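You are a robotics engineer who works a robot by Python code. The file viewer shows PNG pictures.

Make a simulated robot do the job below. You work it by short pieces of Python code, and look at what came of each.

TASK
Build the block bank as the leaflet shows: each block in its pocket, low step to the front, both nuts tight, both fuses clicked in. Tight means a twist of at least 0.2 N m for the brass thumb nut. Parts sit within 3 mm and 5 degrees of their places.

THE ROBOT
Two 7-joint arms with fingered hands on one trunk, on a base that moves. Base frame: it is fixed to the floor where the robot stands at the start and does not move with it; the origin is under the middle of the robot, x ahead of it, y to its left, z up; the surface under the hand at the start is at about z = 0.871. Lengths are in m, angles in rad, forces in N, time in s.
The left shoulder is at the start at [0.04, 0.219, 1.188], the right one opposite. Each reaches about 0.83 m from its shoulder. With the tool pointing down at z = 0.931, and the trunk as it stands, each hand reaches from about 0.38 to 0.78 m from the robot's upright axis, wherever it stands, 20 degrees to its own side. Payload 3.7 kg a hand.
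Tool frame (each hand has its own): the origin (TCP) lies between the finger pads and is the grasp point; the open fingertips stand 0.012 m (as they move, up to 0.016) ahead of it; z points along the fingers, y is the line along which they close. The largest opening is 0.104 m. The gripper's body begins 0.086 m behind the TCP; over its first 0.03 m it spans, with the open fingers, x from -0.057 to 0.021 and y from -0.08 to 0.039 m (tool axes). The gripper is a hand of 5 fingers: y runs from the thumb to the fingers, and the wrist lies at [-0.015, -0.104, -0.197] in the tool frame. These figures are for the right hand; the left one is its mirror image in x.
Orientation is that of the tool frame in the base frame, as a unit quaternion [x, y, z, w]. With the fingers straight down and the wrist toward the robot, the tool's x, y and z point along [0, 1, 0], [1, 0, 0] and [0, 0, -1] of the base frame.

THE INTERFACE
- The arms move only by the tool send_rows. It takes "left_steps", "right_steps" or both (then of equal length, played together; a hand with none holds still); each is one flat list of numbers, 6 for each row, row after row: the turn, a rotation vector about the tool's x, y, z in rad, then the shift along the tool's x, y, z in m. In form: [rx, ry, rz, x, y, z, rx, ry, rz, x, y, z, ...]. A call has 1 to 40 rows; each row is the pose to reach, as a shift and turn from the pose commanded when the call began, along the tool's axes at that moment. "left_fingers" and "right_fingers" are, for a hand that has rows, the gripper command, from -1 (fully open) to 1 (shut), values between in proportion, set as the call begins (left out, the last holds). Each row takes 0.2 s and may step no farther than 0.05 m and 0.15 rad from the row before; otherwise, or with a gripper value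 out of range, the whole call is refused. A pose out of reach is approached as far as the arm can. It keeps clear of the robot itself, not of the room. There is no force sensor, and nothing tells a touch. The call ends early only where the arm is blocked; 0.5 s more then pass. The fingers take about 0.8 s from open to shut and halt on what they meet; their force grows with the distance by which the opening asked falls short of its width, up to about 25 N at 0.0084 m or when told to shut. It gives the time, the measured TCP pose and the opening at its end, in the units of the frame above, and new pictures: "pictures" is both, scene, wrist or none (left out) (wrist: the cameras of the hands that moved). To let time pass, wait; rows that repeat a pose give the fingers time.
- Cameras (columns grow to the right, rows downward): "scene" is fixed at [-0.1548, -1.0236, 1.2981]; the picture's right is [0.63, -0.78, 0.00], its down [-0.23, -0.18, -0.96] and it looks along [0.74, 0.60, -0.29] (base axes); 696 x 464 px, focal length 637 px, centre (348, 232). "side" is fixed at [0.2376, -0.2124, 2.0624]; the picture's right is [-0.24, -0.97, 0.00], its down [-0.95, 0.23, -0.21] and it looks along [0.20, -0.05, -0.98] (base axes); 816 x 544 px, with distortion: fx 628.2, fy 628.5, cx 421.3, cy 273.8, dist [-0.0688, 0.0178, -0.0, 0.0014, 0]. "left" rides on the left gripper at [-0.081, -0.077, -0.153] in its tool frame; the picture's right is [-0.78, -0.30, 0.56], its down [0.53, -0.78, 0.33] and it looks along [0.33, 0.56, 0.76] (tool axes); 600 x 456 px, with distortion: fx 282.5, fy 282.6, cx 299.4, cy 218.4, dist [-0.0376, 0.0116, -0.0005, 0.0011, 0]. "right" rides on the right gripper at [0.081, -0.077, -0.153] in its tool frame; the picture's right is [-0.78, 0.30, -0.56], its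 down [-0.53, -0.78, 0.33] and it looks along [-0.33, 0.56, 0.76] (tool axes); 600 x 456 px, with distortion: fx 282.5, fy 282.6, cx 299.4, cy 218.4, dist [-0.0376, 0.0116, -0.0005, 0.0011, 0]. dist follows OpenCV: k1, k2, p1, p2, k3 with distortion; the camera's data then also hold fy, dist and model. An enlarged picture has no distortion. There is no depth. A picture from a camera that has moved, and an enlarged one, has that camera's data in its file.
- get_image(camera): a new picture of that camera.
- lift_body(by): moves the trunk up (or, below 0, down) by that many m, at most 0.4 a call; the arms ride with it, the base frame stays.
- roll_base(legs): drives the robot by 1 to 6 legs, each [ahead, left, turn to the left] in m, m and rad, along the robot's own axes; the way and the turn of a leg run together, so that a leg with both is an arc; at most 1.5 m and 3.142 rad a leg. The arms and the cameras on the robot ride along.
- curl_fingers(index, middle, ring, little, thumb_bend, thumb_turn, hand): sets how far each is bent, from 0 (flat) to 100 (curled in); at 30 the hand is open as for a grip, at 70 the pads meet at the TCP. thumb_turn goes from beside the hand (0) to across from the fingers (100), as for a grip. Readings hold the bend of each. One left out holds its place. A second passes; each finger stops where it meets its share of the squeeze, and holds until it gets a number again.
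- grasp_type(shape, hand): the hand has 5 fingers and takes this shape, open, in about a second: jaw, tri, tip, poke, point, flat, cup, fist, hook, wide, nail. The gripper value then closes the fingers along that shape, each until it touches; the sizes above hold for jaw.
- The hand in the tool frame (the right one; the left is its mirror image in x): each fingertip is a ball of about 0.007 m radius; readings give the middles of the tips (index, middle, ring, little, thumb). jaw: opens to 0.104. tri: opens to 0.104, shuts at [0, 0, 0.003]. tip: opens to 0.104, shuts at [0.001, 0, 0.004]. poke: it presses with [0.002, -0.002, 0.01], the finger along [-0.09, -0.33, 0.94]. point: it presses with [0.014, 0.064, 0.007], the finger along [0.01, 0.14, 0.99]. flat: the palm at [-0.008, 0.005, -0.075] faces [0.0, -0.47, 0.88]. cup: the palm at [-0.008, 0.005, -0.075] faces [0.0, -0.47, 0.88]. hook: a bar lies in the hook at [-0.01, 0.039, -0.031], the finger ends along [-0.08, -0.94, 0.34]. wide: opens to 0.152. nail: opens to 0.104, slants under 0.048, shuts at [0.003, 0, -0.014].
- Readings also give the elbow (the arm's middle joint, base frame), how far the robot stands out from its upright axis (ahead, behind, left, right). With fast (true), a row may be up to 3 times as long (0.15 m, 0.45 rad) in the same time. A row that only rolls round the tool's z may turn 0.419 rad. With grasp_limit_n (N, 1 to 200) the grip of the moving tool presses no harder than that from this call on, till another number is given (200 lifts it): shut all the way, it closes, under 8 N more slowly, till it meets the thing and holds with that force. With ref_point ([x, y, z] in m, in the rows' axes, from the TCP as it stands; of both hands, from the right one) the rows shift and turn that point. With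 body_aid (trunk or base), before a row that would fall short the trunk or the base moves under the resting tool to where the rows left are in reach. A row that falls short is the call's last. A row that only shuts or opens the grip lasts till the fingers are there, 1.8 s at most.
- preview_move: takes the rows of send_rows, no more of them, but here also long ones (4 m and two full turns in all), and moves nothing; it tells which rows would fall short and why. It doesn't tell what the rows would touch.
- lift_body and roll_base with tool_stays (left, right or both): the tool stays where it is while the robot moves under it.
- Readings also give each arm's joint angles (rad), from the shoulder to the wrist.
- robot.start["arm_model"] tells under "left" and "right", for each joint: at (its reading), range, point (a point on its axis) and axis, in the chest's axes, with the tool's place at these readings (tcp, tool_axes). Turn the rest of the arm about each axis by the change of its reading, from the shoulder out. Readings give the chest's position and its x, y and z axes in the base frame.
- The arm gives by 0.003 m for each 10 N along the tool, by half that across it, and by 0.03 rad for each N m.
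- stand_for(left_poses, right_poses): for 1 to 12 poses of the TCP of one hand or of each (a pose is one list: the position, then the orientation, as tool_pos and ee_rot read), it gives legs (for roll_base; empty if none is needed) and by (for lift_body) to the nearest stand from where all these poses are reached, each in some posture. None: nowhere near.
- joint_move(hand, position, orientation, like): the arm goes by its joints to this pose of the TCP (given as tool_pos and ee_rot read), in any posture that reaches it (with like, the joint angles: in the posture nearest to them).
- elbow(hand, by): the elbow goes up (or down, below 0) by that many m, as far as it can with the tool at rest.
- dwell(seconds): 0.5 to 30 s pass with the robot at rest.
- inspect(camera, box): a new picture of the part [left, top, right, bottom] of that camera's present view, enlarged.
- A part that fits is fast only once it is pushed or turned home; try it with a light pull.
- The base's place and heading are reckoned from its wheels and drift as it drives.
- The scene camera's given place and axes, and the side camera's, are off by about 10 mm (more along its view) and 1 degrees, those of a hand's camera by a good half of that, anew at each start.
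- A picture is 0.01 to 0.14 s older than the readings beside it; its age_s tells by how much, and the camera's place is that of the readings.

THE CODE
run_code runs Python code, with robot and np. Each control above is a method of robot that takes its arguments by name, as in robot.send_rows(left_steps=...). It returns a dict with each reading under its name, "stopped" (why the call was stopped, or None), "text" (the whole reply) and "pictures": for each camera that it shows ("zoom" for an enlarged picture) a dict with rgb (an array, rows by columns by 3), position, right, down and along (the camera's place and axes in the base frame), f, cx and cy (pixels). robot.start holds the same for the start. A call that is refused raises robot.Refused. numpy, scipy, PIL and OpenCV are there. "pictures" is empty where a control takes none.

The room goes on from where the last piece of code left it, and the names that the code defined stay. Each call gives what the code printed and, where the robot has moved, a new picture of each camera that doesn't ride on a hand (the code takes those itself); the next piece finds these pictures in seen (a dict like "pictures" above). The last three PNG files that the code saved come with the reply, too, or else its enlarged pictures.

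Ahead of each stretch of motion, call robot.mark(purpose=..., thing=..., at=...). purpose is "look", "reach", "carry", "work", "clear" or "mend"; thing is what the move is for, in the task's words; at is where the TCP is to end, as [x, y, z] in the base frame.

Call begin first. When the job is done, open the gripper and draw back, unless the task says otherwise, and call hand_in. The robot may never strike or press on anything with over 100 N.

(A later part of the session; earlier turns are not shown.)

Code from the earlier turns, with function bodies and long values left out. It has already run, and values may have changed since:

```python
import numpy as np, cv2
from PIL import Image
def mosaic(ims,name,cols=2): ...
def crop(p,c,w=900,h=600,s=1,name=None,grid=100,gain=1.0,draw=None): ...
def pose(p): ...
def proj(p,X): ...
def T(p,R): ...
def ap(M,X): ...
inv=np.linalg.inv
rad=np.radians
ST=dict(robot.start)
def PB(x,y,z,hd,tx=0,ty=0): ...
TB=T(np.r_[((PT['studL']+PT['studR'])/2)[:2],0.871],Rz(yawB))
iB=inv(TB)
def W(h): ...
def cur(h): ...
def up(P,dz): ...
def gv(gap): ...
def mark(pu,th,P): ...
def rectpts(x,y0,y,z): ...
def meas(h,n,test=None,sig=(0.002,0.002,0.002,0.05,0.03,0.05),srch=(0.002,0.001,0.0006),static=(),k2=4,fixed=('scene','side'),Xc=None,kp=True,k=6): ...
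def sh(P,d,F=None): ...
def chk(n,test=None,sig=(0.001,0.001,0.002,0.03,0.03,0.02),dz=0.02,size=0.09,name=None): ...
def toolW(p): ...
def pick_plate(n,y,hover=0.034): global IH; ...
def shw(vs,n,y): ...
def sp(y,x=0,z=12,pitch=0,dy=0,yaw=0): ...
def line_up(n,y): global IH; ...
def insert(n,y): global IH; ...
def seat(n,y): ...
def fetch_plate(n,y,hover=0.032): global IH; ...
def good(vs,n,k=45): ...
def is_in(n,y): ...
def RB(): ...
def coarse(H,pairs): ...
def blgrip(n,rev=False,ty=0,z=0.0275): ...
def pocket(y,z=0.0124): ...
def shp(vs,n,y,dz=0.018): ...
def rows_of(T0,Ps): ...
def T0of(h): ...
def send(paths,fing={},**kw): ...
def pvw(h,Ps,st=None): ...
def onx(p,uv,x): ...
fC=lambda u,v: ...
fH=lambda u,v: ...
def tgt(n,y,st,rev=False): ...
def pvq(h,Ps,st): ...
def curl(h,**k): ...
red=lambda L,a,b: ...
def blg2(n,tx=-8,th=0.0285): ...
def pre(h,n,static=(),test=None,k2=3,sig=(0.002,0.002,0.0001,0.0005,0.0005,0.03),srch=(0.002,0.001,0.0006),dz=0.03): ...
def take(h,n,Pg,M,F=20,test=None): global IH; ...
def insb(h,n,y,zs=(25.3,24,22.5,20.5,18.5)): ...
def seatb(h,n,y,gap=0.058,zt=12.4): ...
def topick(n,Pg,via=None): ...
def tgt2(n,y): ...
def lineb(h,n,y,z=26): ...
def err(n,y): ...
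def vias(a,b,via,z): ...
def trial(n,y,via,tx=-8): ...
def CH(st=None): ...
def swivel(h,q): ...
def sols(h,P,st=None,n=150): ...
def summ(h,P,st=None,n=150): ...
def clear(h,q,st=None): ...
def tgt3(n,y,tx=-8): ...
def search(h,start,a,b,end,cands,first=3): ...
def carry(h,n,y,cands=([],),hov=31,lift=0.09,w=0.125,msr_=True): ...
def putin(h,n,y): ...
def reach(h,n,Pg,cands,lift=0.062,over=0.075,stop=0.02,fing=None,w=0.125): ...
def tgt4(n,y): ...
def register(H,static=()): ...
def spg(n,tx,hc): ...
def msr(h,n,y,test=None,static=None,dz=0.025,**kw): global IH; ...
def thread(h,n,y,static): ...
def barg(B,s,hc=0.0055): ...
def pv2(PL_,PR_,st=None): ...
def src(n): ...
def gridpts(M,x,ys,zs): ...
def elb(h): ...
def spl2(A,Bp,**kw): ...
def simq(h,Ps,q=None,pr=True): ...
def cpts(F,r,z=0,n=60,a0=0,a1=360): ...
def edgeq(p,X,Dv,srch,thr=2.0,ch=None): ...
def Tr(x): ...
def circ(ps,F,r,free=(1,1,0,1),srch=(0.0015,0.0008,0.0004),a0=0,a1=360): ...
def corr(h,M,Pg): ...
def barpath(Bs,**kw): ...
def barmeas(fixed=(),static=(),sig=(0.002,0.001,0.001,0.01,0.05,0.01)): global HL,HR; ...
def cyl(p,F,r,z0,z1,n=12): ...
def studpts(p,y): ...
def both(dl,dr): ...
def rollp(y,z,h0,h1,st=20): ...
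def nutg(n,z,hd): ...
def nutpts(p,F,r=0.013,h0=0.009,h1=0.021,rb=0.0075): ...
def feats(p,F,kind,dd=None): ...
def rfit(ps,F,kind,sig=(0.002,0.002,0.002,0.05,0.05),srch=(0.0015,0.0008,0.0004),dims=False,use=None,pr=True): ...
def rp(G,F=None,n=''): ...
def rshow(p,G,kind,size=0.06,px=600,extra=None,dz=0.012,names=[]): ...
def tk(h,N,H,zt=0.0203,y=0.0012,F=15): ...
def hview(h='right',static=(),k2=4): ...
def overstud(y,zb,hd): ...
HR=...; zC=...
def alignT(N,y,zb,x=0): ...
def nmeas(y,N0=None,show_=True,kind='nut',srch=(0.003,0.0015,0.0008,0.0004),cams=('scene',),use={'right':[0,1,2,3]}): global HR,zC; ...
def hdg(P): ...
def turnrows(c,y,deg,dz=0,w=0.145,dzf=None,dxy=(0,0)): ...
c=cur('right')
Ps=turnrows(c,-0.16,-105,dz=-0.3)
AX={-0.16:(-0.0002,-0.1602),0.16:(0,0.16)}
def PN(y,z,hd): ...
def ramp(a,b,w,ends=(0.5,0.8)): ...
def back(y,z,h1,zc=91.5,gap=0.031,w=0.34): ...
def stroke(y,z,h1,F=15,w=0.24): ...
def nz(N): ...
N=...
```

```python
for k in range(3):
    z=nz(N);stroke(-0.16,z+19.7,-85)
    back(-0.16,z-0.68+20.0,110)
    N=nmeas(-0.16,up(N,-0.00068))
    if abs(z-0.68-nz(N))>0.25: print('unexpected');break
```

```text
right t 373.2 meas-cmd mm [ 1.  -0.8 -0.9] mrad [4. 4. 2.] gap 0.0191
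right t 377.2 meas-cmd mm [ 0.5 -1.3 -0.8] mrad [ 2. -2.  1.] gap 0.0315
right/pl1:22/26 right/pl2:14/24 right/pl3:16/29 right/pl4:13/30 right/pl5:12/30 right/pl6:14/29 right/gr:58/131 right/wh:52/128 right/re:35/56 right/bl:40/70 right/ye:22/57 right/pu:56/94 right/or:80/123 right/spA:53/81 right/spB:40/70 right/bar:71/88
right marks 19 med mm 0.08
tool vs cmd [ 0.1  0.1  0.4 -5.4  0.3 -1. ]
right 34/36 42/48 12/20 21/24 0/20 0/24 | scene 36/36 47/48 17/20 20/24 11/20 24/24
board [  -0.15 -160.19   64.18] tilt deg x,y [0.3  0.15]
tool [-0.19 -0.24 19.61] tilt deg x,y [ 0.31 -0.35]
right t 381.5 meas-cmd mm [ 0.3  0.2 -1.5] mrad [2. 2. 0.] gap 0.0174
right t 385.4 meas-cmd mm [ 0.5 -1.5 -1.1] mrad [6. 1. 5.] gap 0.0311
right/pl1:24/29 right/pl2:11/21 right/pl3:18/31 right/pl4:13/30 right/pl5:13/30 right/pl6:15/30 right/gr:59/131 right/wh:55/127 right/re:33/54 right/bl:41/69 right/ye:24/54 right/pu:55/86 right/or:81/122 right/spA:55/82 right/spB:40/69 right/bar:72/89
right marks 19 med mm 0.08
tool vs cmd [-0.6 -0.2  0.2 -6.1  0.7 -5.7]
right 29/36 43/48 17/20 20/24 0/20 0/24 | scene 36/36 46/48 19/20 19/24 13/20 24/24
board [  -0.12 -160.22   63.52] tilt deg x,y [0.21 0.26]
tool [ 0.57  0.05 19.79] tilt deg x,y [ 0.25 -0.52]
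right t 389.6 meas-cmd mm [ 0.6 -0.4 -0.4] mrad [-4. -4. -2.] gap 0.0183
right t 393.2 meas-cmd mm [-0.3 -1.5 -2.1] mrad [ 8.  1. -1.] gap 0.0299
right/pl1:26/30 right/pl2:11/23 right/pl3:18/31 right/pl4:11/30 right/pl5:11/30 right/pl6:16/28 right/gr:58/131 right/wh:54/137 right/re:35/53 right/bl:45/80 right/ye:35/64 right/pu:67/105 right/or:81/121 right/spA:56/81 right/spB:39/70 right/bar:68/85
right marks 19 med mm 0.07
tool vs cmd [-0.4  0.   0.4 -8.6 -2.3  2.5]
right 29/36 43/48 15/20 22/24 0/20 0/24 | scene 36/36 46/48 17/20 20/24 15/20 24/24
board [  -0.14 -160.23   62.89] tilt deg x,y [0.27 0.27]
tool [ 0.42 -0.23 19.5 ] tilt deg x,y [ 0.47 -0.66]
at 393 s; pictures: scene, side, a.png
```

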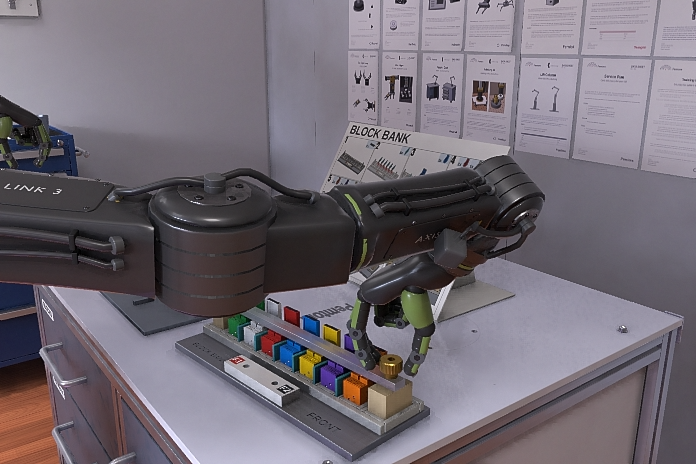

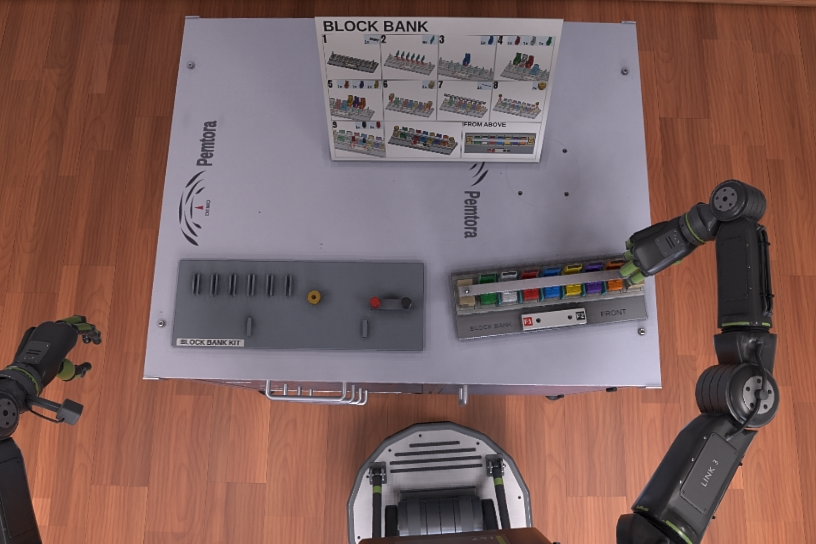

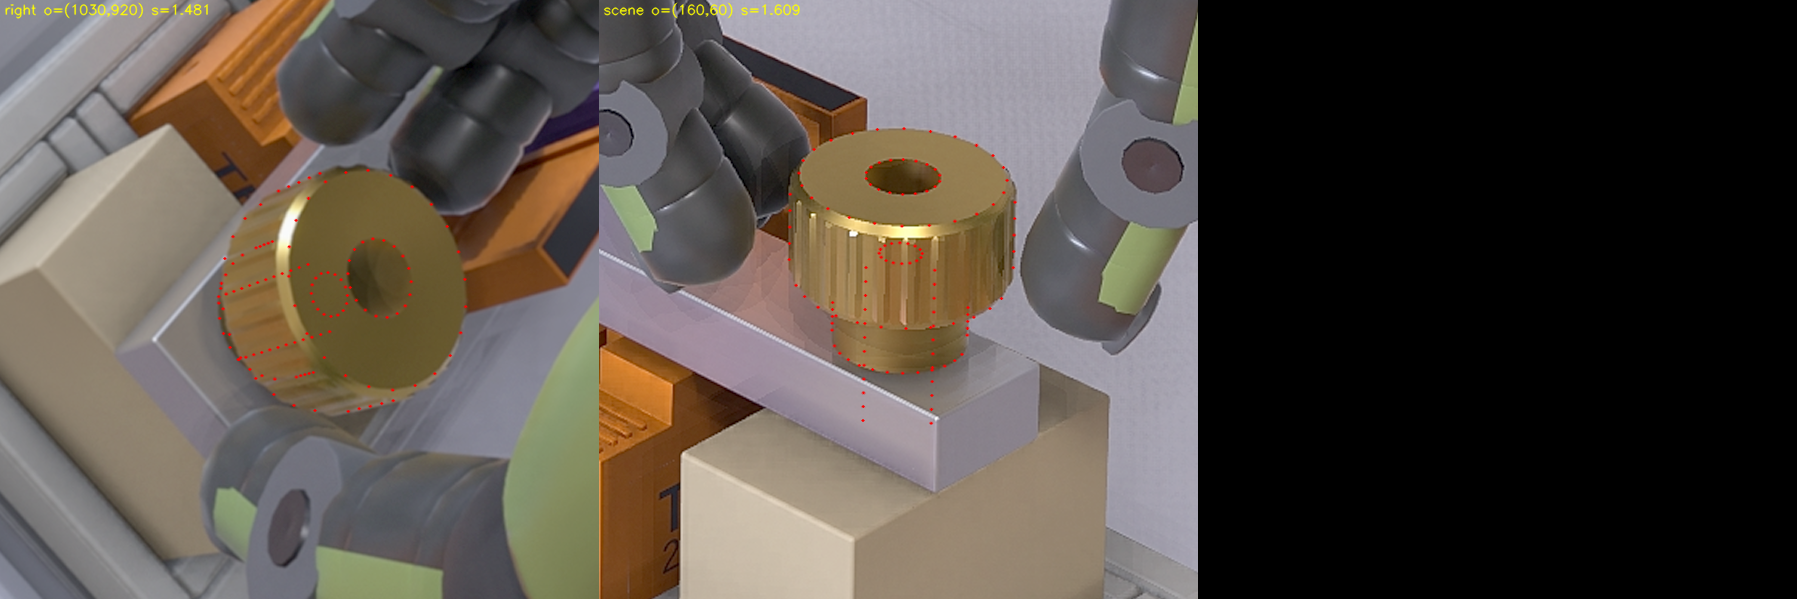

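```python
z=nz(N);stroke(-0.16,z+19.7,-85)
back(-0.16,z-0.68+20.0,110)
N=nmeas(-0.16,up(N,-0.00068))
def unwrap(p,N,z0=0.010,z1=0.018,r=0.013,span=60):
    o,_=pose(p);F=T(N[:3,3],TB[:3,:3]);oo=ap(inv(F),o);a0=np.round(np.degrees(np.arctan2(oo[1],oo[0])));A=np.arange(a0-span,a0+span,0.25);Z=np.linspace(z1,z0,40)
    X=np.array([[r*np.cos(rad(a)),r*np.sin(rad(a)),z] for z in Z for a in A]);uv=proj(p,ap(F,X)).reshape(len(Z),len(A),2).astype(np.float32)
    return A,cv2.remap(p['rgb'],uv[...,0],uv[...,1],cv2.INTER_CUBIC)
A,U=unwrap(zC,N);g=U.astype(float).mean((0,2));g=g-cv2.GaussianBlur(g[None],(0,0),25)[0]
ns=np.arange(10,60);amp=[abs((g*np.hanning(len(g))*np.exp(1j*n*np.radians(A))).sum()) for n in ns];print([(int(n),int(a)) for n,a in zip(ns,amp)])
Image.fromarray(cv2.resize(U,None,fx=3,fy=3)).save('b.png')
```

```text
right t 397.2 meas-cmd mm [ 2.4 -0.9 -1.2] mrad [-4. -2. -4.] gap 0.018
right t 401.0 meas-cmd mm [-0.1 -0.6 -1.2] mrad [6. 3. 5.] gap 0.0301
right/pl1:23/29 right/pl2:12/26 right/pl3:17/33 right/pl4:12/31 right/pl5:14/30 right/pl6:15/30 right/gr:58/131 right/wh:55/132 right/re:37/59 right/bl:41/73 right/ye:30/59 right/pu:65/106 right/or:79/124 right/spA:52/80 right/spB:42/70 right/bar:67/86
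right marks 19 med mm 0.06
tool vs cmd [-0.7  0.1  0.7 -6.2  0.3 -3. ]
right 30/36 42/48 10/20 19/24 0/20 0/24 | scene 36/36 46/48 20/20 19/24 14/20 24/24
board [  -0.15 -160.23   62.25] tilt deg x,y [0.25 0.26]
tool [ 0.7  -0.27 19.3 ] tilt deg x,y [ 0.31 -0.52]
[(10, 59), (11, 79), (12, 92), (13, 99), (14, 111), (15, 139), (16, 191), (17, 273), (18, 394), (19, 548), (20, 711), (21, 855), (22, 958), (23, 1005), (24, 991), (25, 918), (26, 793), (27, 633), (28, 462), (29, 310), (30, 204), (31, 150), (32, 125), (33, 106), (34, 85), (35, 56), (36, 18), (37, 42), (38, 98), (39, 150), (40, 195), (41, 231), (42, 252), (43, 245), (44, 202), (45, 126), (46, 84), (47, 175), (48, 289), (49, 384), (50, 445), (51, 468), (52, 451), (53, 402), (54, 330), (55, 254), (56, 190), (57, 143), (58, 107), (59, 78)]
at 401 s; pictures: scene, side, a.png, b.png
```

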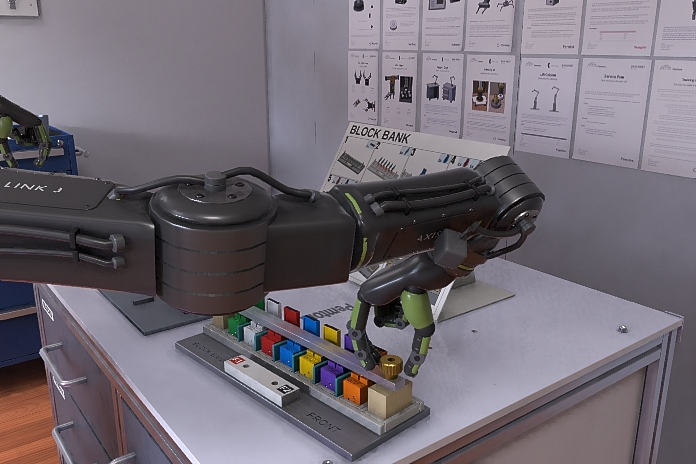

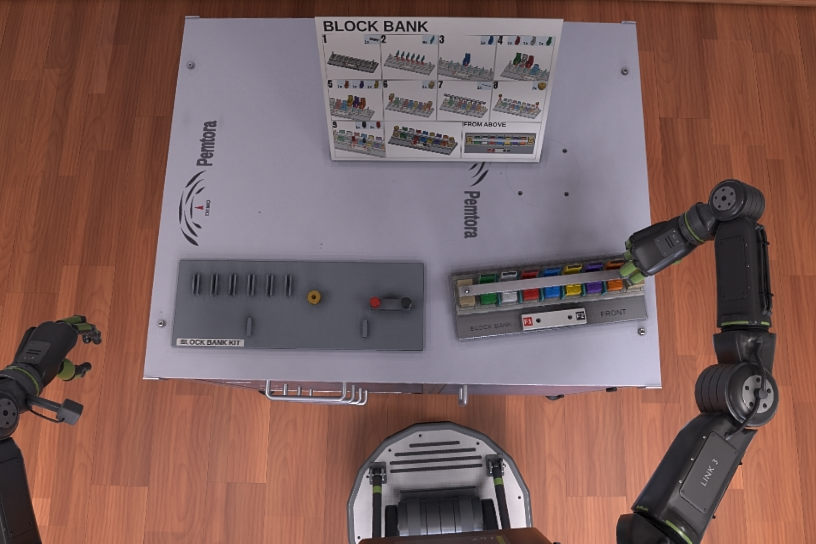

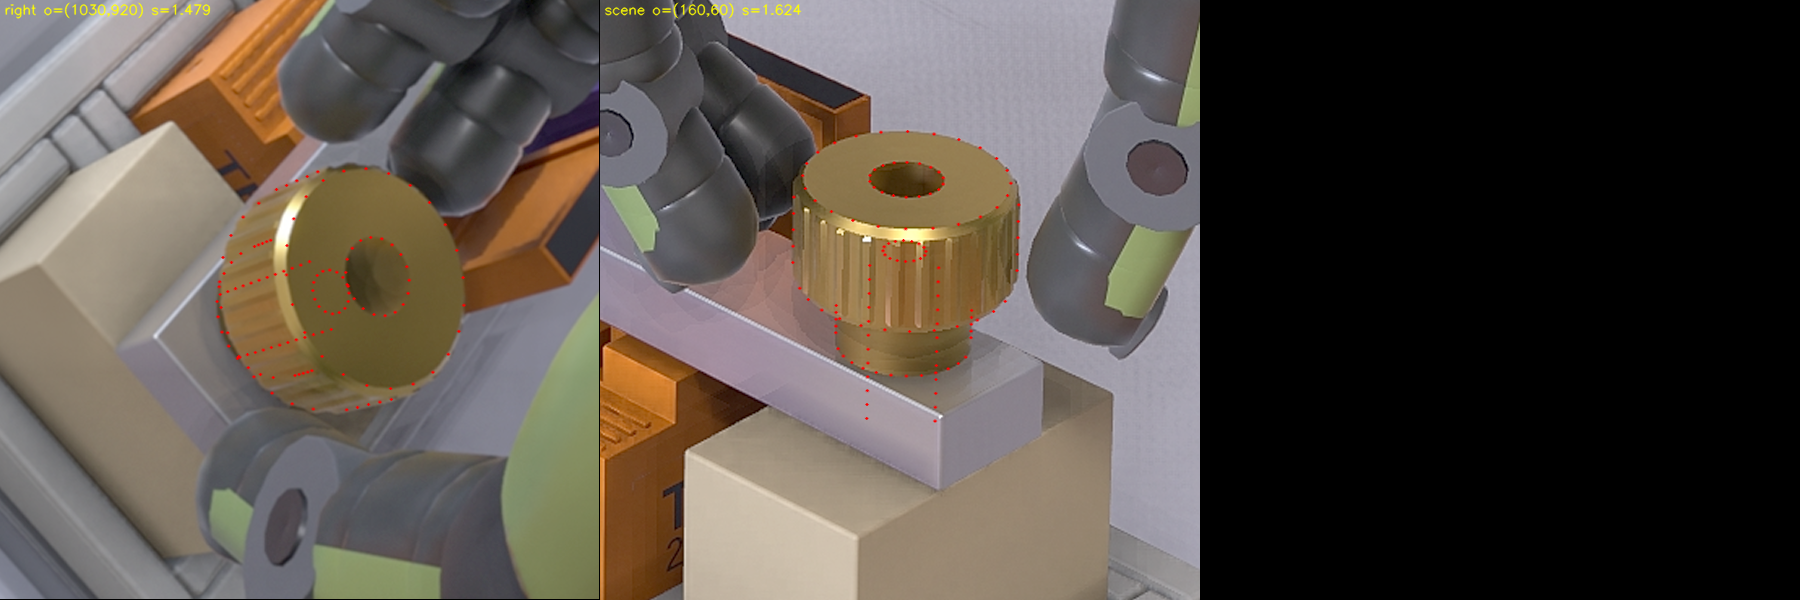

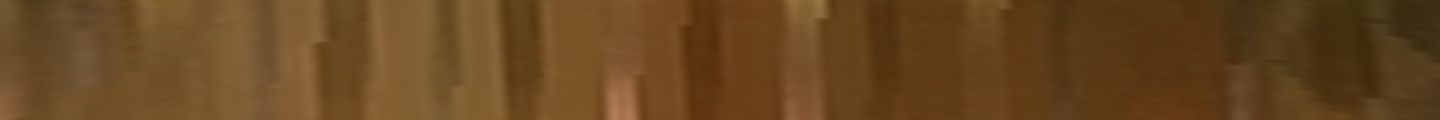

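```python
z=nz(N);stroke(-0.16,z+19.7,10,F=20,w=0.16)
N=nmeas(-0.16,up(N,-0.0003));print(ST['right_fingertips'],ST['right_bend'])
H1,C1=HR,zC
```

```text
right t 404.8 meas-cmd mm [-0.6 -0.8 -2.1] mrad [ 2. -4.  2.] gap 0.0168
right/pl1:30/32 right/pl2:25/27 right/pl3:42/44 right/pl4:42/45 right/wh:13/20 right/re:72/87 right/bl:121/160 right/ye:131/165 right/pu:119/146 right/or:111/165 right/spA:48/65 right/bar:55/62
right marks 11 med mm 0.04
tool vs cmd [-0.3 -0.7  1.  -1.7  4.5 -6.6]
right 36/36 38/48 8/20 14/24 0/20 0/24 | scene 28/36 28/48 10/20 11/24 7/20 17/24
board [  -0.28 -160.31   61.99] tilt deg x,y [ 0.49 -0.05]
tool [ 0.14  0.6  18.97] tilt deg x,y [-0.12 -0.58]
[[0.0084, 0.0146, 0.0042], [-0.0079, 0.0155, 0.0033], [-0.0253, -0.0039, -0.0648], [-0.0361, -0.0048, -0.071], [-0.0007, -0.0162, 0.0036]] [64.0, 64.0, 100.0, 100.0, 63.0, 100.0]
at 405 s; pictures: scene, side, a.png
```

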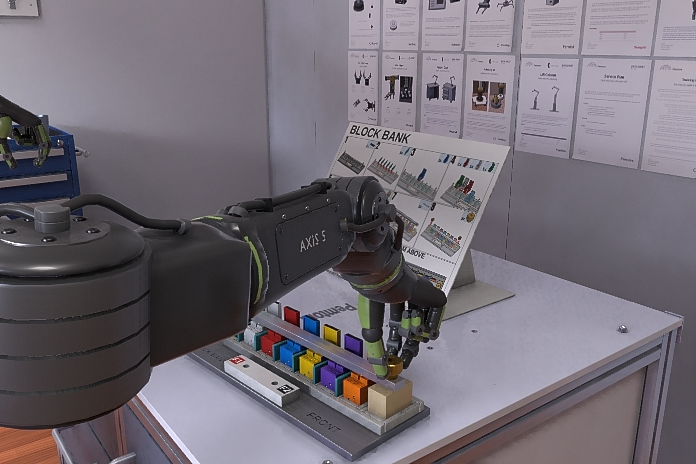

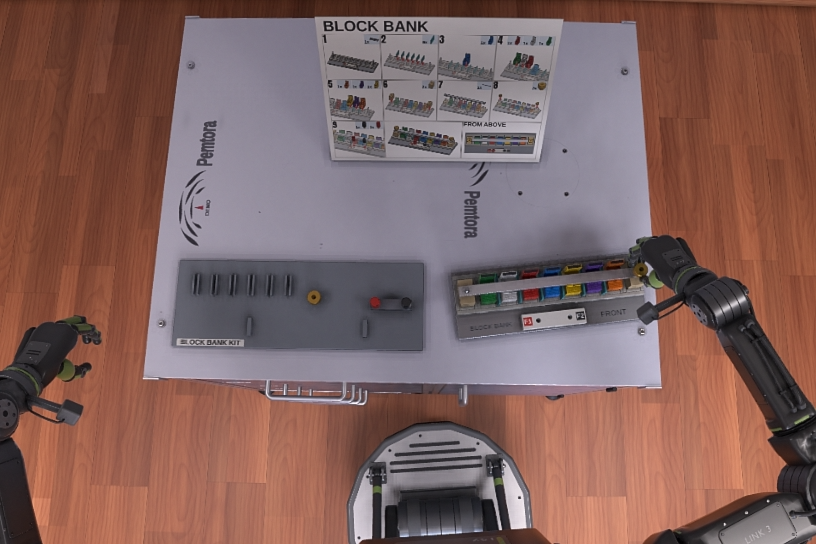

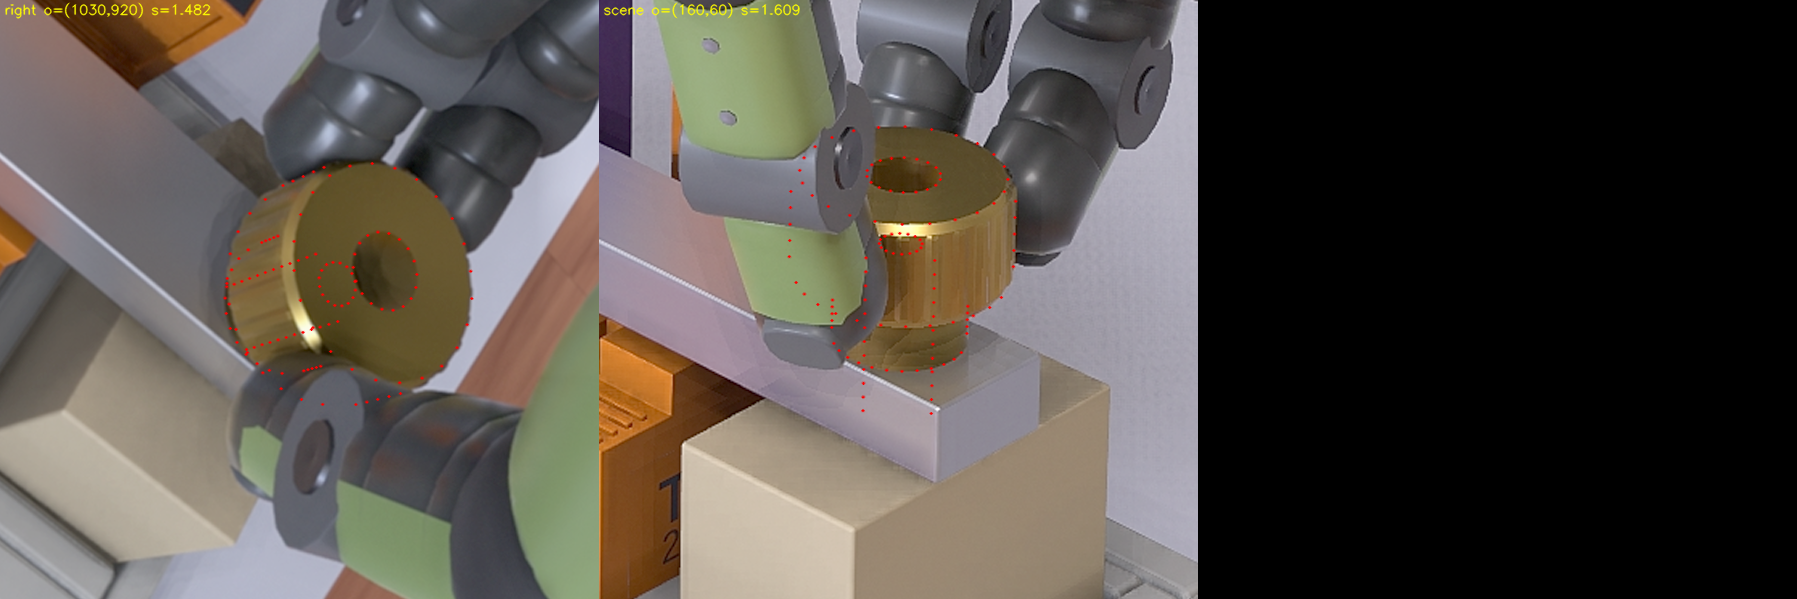

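```python
NF=TB@Tr([-0.00015,-0.16022,0.0619])
def tight(y,deg,w=0.13,**kw):
    c=cur('right');z=ap(iB,c[:3,3])[2]*1000;h0=hdg(c);n=int(np.ceil(rad(deg)/w));Ps=[PN(y,z,h0-deg*(i+1)/n) for i in range(n)]
    mark('work','brass thumb nut',Ps[-1]);send({'right':Ps},**kw)
tight(-0.16,37.5)
N=nmeas(-0.16,N);print(ST['right_fingertips'],ST['right_bend'])
H2,C2=HR,zC
def cmpU(ps,NF,name='b.png'):
    Us=[cv2.resize(np.clip(unwrap(p,NF)[1]*1.5,0,255).astype(np.uint8),None,fx=3,fy=2.5) for p in ps];Image.fromarray(np.concatenate([np.r_[u,np.zeros((6,)+u.shape[1:],np.uint8)] for u in Us])).save(name)
cmpU([C1,C2,H1,H2],NF)
```

```text
right t 406.3 meas-cmd mm [ 0.5  0.2 -0.3] mrad [ 5. -2.  6.] gap 0.0173
right/pl1:15/27 right/pl2:24/41 right/pl3:21/35 right/bl:69/73 right/ye:116/146 right/pu:133/163 right/or:112/162 right/spA:49/67 right/bar:36/42
right marks 10 med mm 0.03
tool vs cmd [ -0.2  -0.6   1.    2.    7.5 -10.1]
right 35/36 37/48 5/20 15/24 0/20 0/24 | scene 36/36 41/48 3/20 22/24 14/20 20/24
board [  -0.29 -160.32   61.92] tilt deg x,y [0.31 0.01]
tool [-0.11  0.56 19.05] tilt deg x,y [-0.57 -0.16]
[[0.0084, 0.0146, 0.0042], [-0.0079, 0.0155, 0.0033], [-0.0253, -0.0039, -0.0648], [-0.0361, -0.0048, -0.071], [-0.0007, -0.0162, 0.0036]] [64.0, 63.0, 100.0, 100.0, 63.0, 100.0]
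at 406 s; pictures: scene, side, a.png, b.png
```

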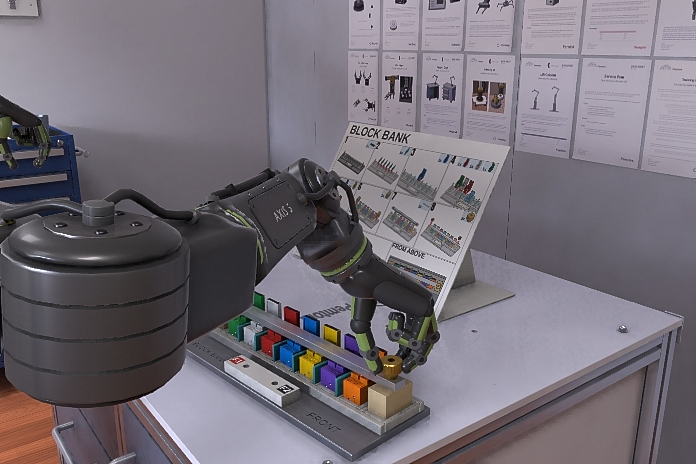

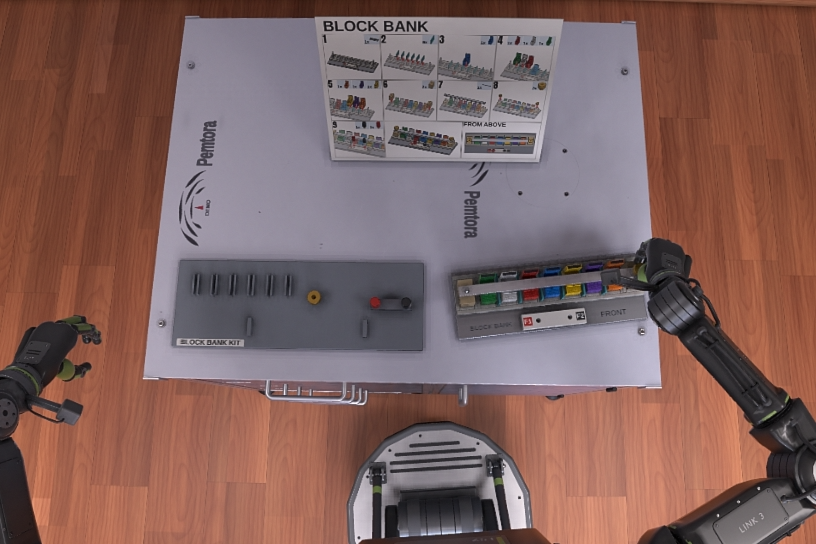

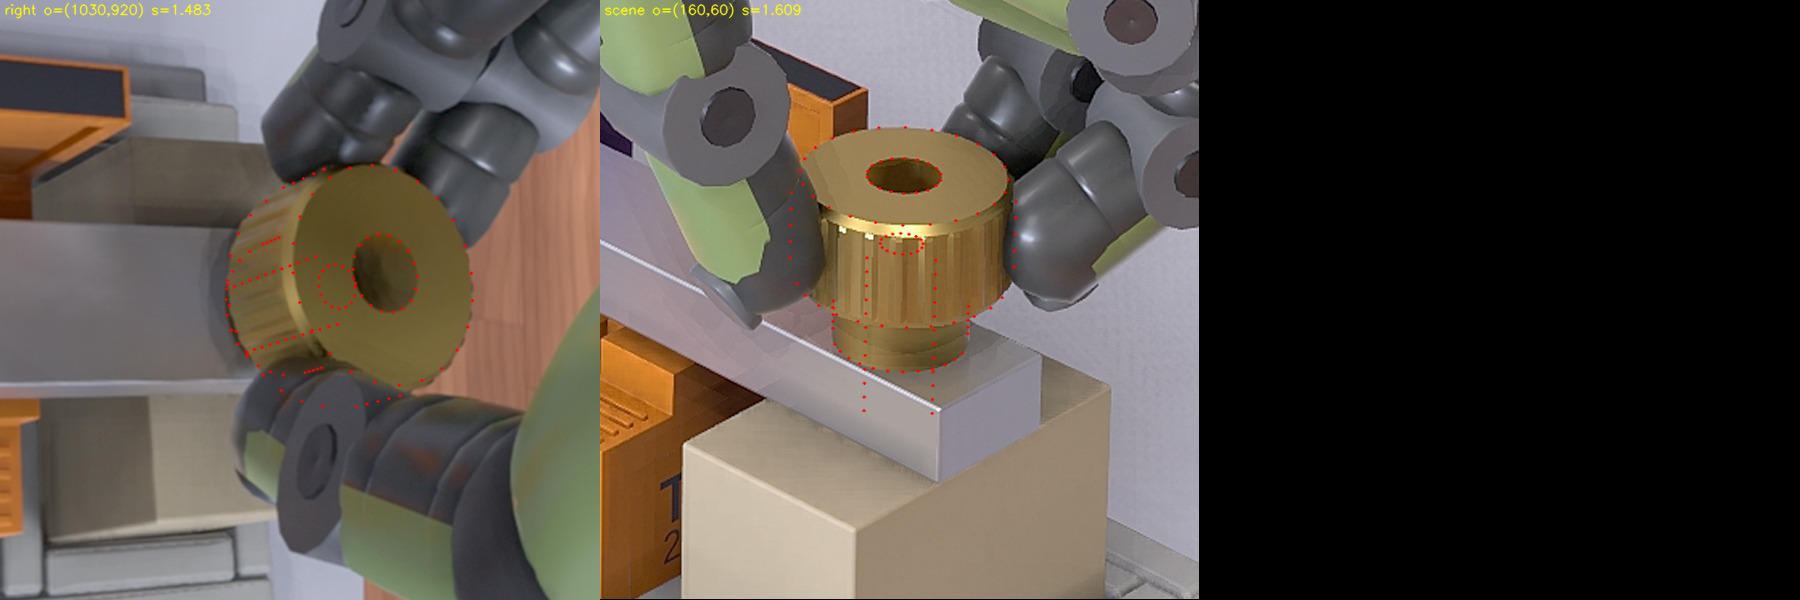

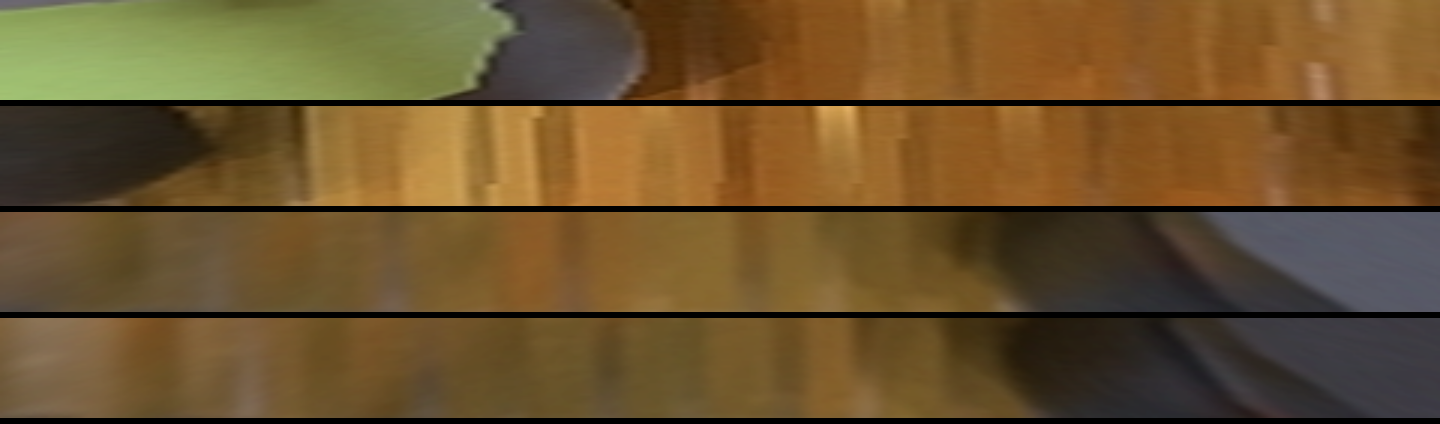

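```python
tight(-0.16,12,w=0.08,fing={'right':1},grasp_limit_n=200)
N=nmeas(-0.16,N);print(ST['right_fingertips'],ST['right_bend'])
H3,C3=HR,zC
cmpU([C1,C2,C3,H1,H2,H3],NF)
def hcrop(H): return crop(H,(1250,1150),560,560,1,gain=1.6)
mosaic([hcrop(H) for H in(H1,H2,H3)],'c.png',3)
```

```text
right t 407.2 meas-cmd mm [ 0.9  0.3 -0.3] mrad [ 4. -5.  4.] gap 0.0162
right/pl1:27/30 right/pl2:31/37 right/pl3:28/28 right/bl:54/54 right/ye:110/126 right/pu:138/153 right/or:109/151 right/spA:32/43 right/bar:26/28
right marks 9 med mm 0.06
tool vs cmd [ 0.2 -0.3  1.1  0.8  5.5 -9.4]
right 36/36 42/48 6/20 13/24 0/20 0/24 | scene 36/36 43/48 5/20 22/24 15/20 20/24
board [  -0.28 -160.22   61.84] tilt deg x,y [ 0.32 -0.13]
tool [-0.39  0.31 19.  ] tilt deg x,y [-0.42 -0.29]
[[0.0086, 0.0151, 0.0028], [-0.0079, 0.0155, 0.0033], [-0.0253, -0.0039, -0.0648], [-0.0361, -0.0048, -0.071], [-0.0007, -0.0162, 0.0036]] [64.0, 64.0, 100.0, 100.0, 63.0, 100.0]
at 407 s; pictures: scene, side, a.png, b.png, c.png
```

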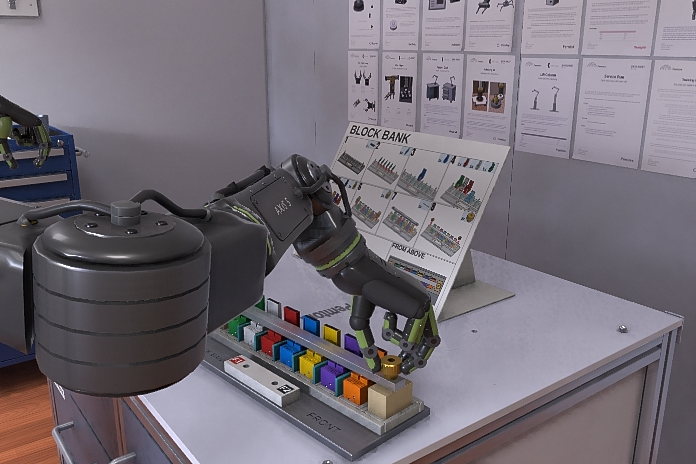

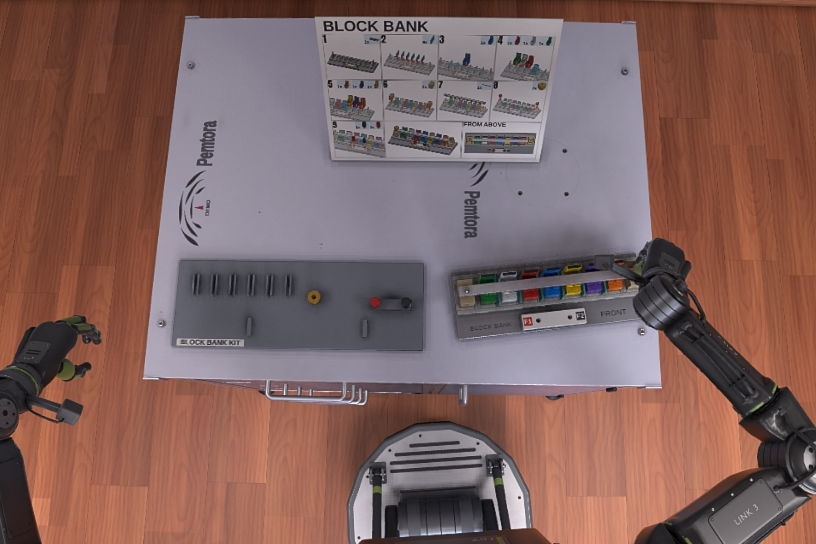

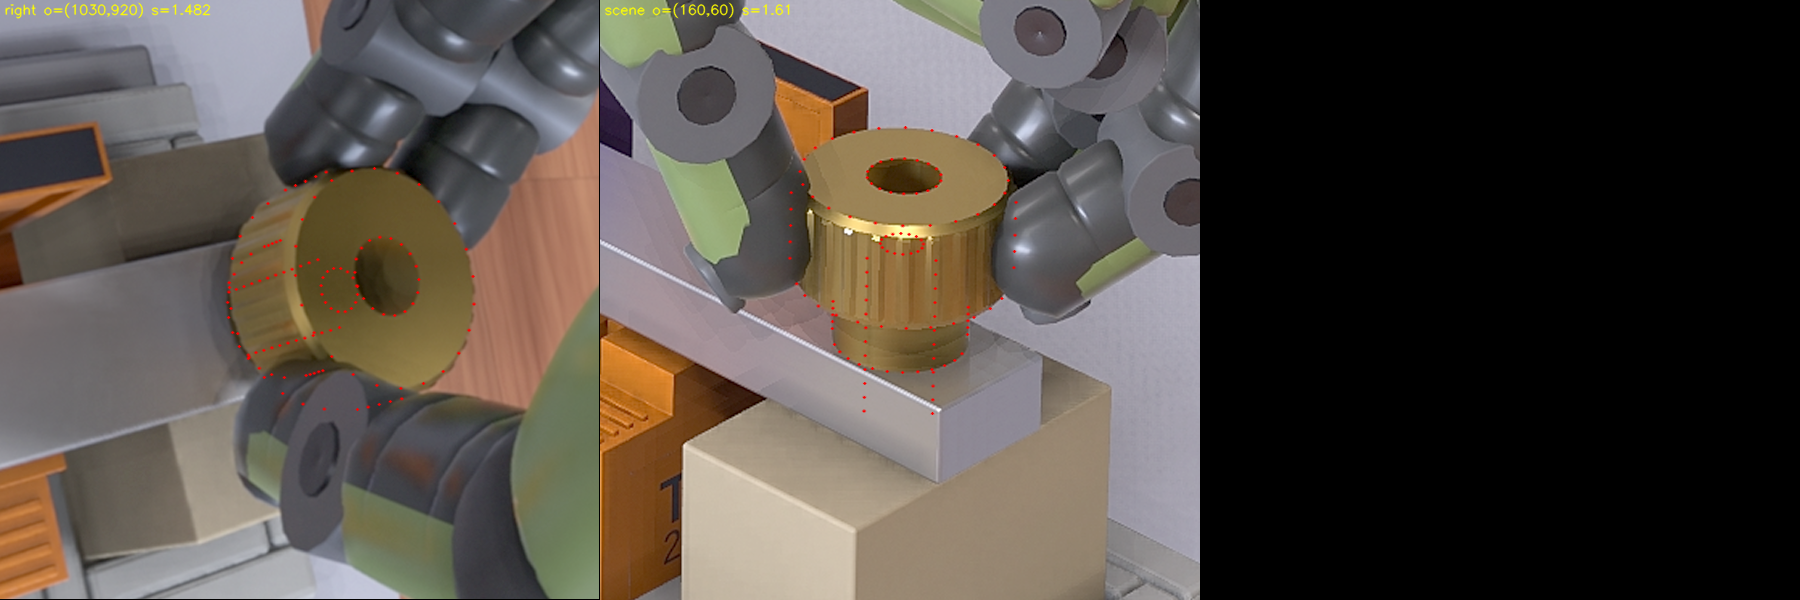

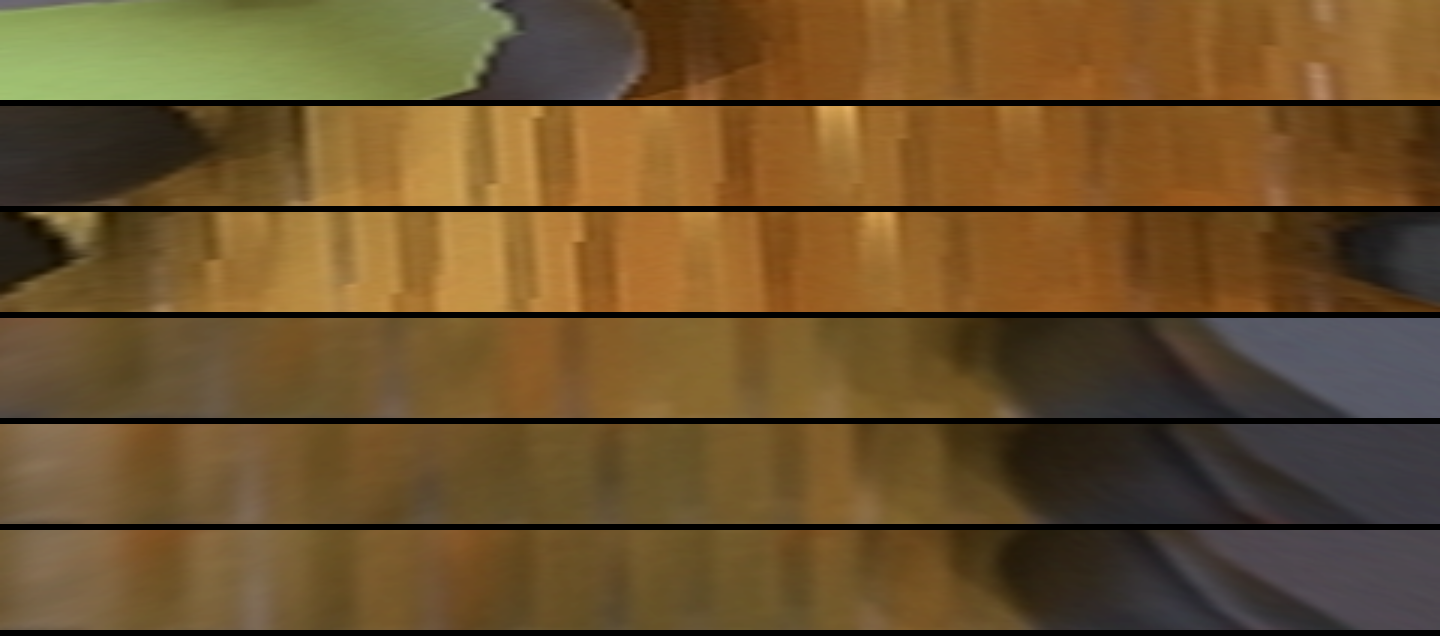

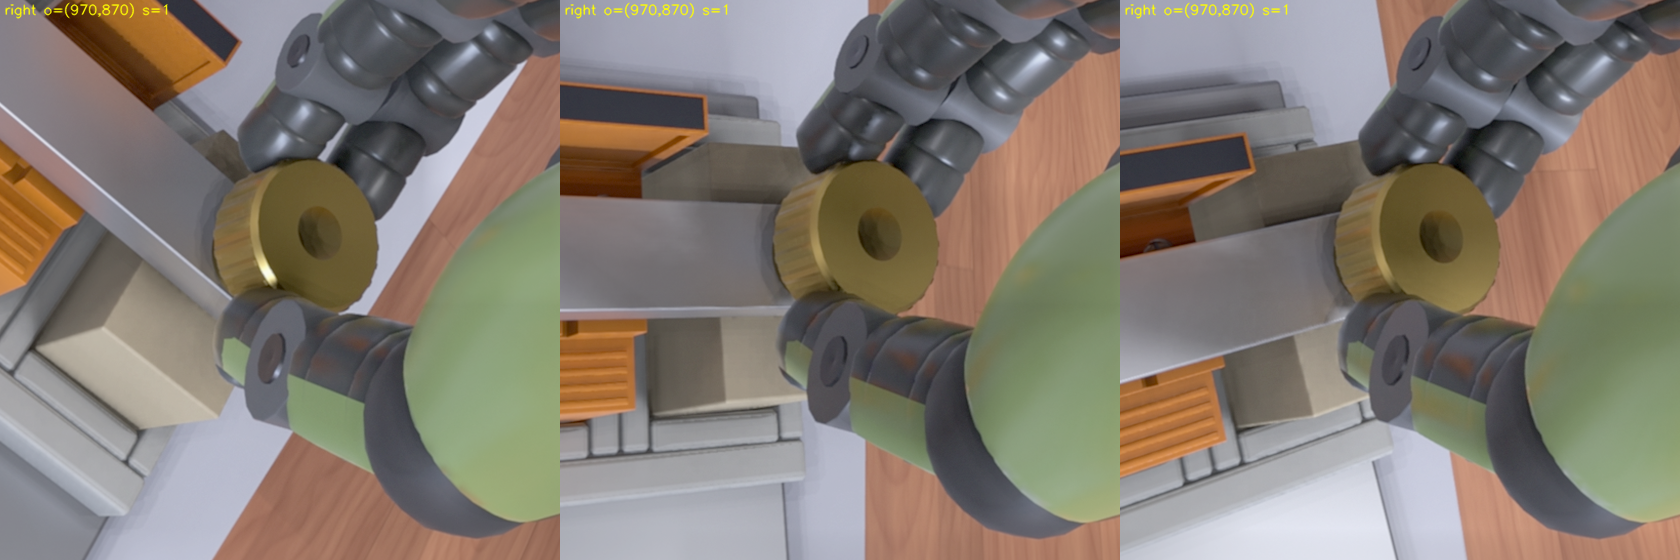

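```python
def phase(p,NF,ref=None):
    A,U=unwrap(p,NF,span=40);g=U.astype(float).mean((0,2));g=np.log(g+10);g=g-cv2.GaussianBlur(g[None],(0,0),30)[0]
    return A,g
def dphase(p,q,NF):
    A,a=phase(p,NF);B,b=phase(q,NF);w=np.hanning(len(a));s=np.arange(-30,31);c=[(a*np.roll(b,-k)*w).sum() for k in s];return s[int(np.argmax(c))]*0.25
print(dphase(C2,C3,NF))
tight(-0.16,20,w=0.09)
N=nmeas(-0.16,N,show_=False);print(ST['right_fingertips'],ST['right_bend'])
H4,C4=HR,zC;print(dphase(C3,C4,NF))
cmpU([C2,C3,C4,H2,H3,H4],NF)
mosaic([hcrop(H) for H in(H1,H3,H4)],'c.png',3)
```

```text
3.5
right t 408.5 meas-cmd mm [ 1.   0.2 -0.4] mrad [ 4. -7.  6.] gap 0.0161
right/pl1:20/26 right/pl2:22/33 right/bl:39/43 right/ye:83/102 right/pu:98/130 right/or:110/129 right/spA:56/81 right/bar:33/47
right marks 6 med mm 0.03
tool vs cmd [-0.  -0.4  0.9  2.3  6.9 -8.5]
right 36/36 39/48 9/20 15/24 0/20 0/24 | scene 36/36 41/48 6/20 16/24 13/20 20/24
board [  -0.21 -160.25   61.78] tilt deg x,y [ 0.16 -0.07]
tool [-0.15  0.52 19.25] tilt deg x,y [-0.49 -0.01]
[[0.0077, 0.0151, 0.0032], [-0.0079, 0.0155, 0.0033], [-0.0253, -0.0039, -0.0648], [-0.0361, -0.0048, -0.071], [-0.0007, -0.0162, 0.0036]] [64.0, 64.0, 100.0, 100.0, 63.0, 100.0]
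-3.5
at 408 s; pictures: scene, side, b.png, c.png
```

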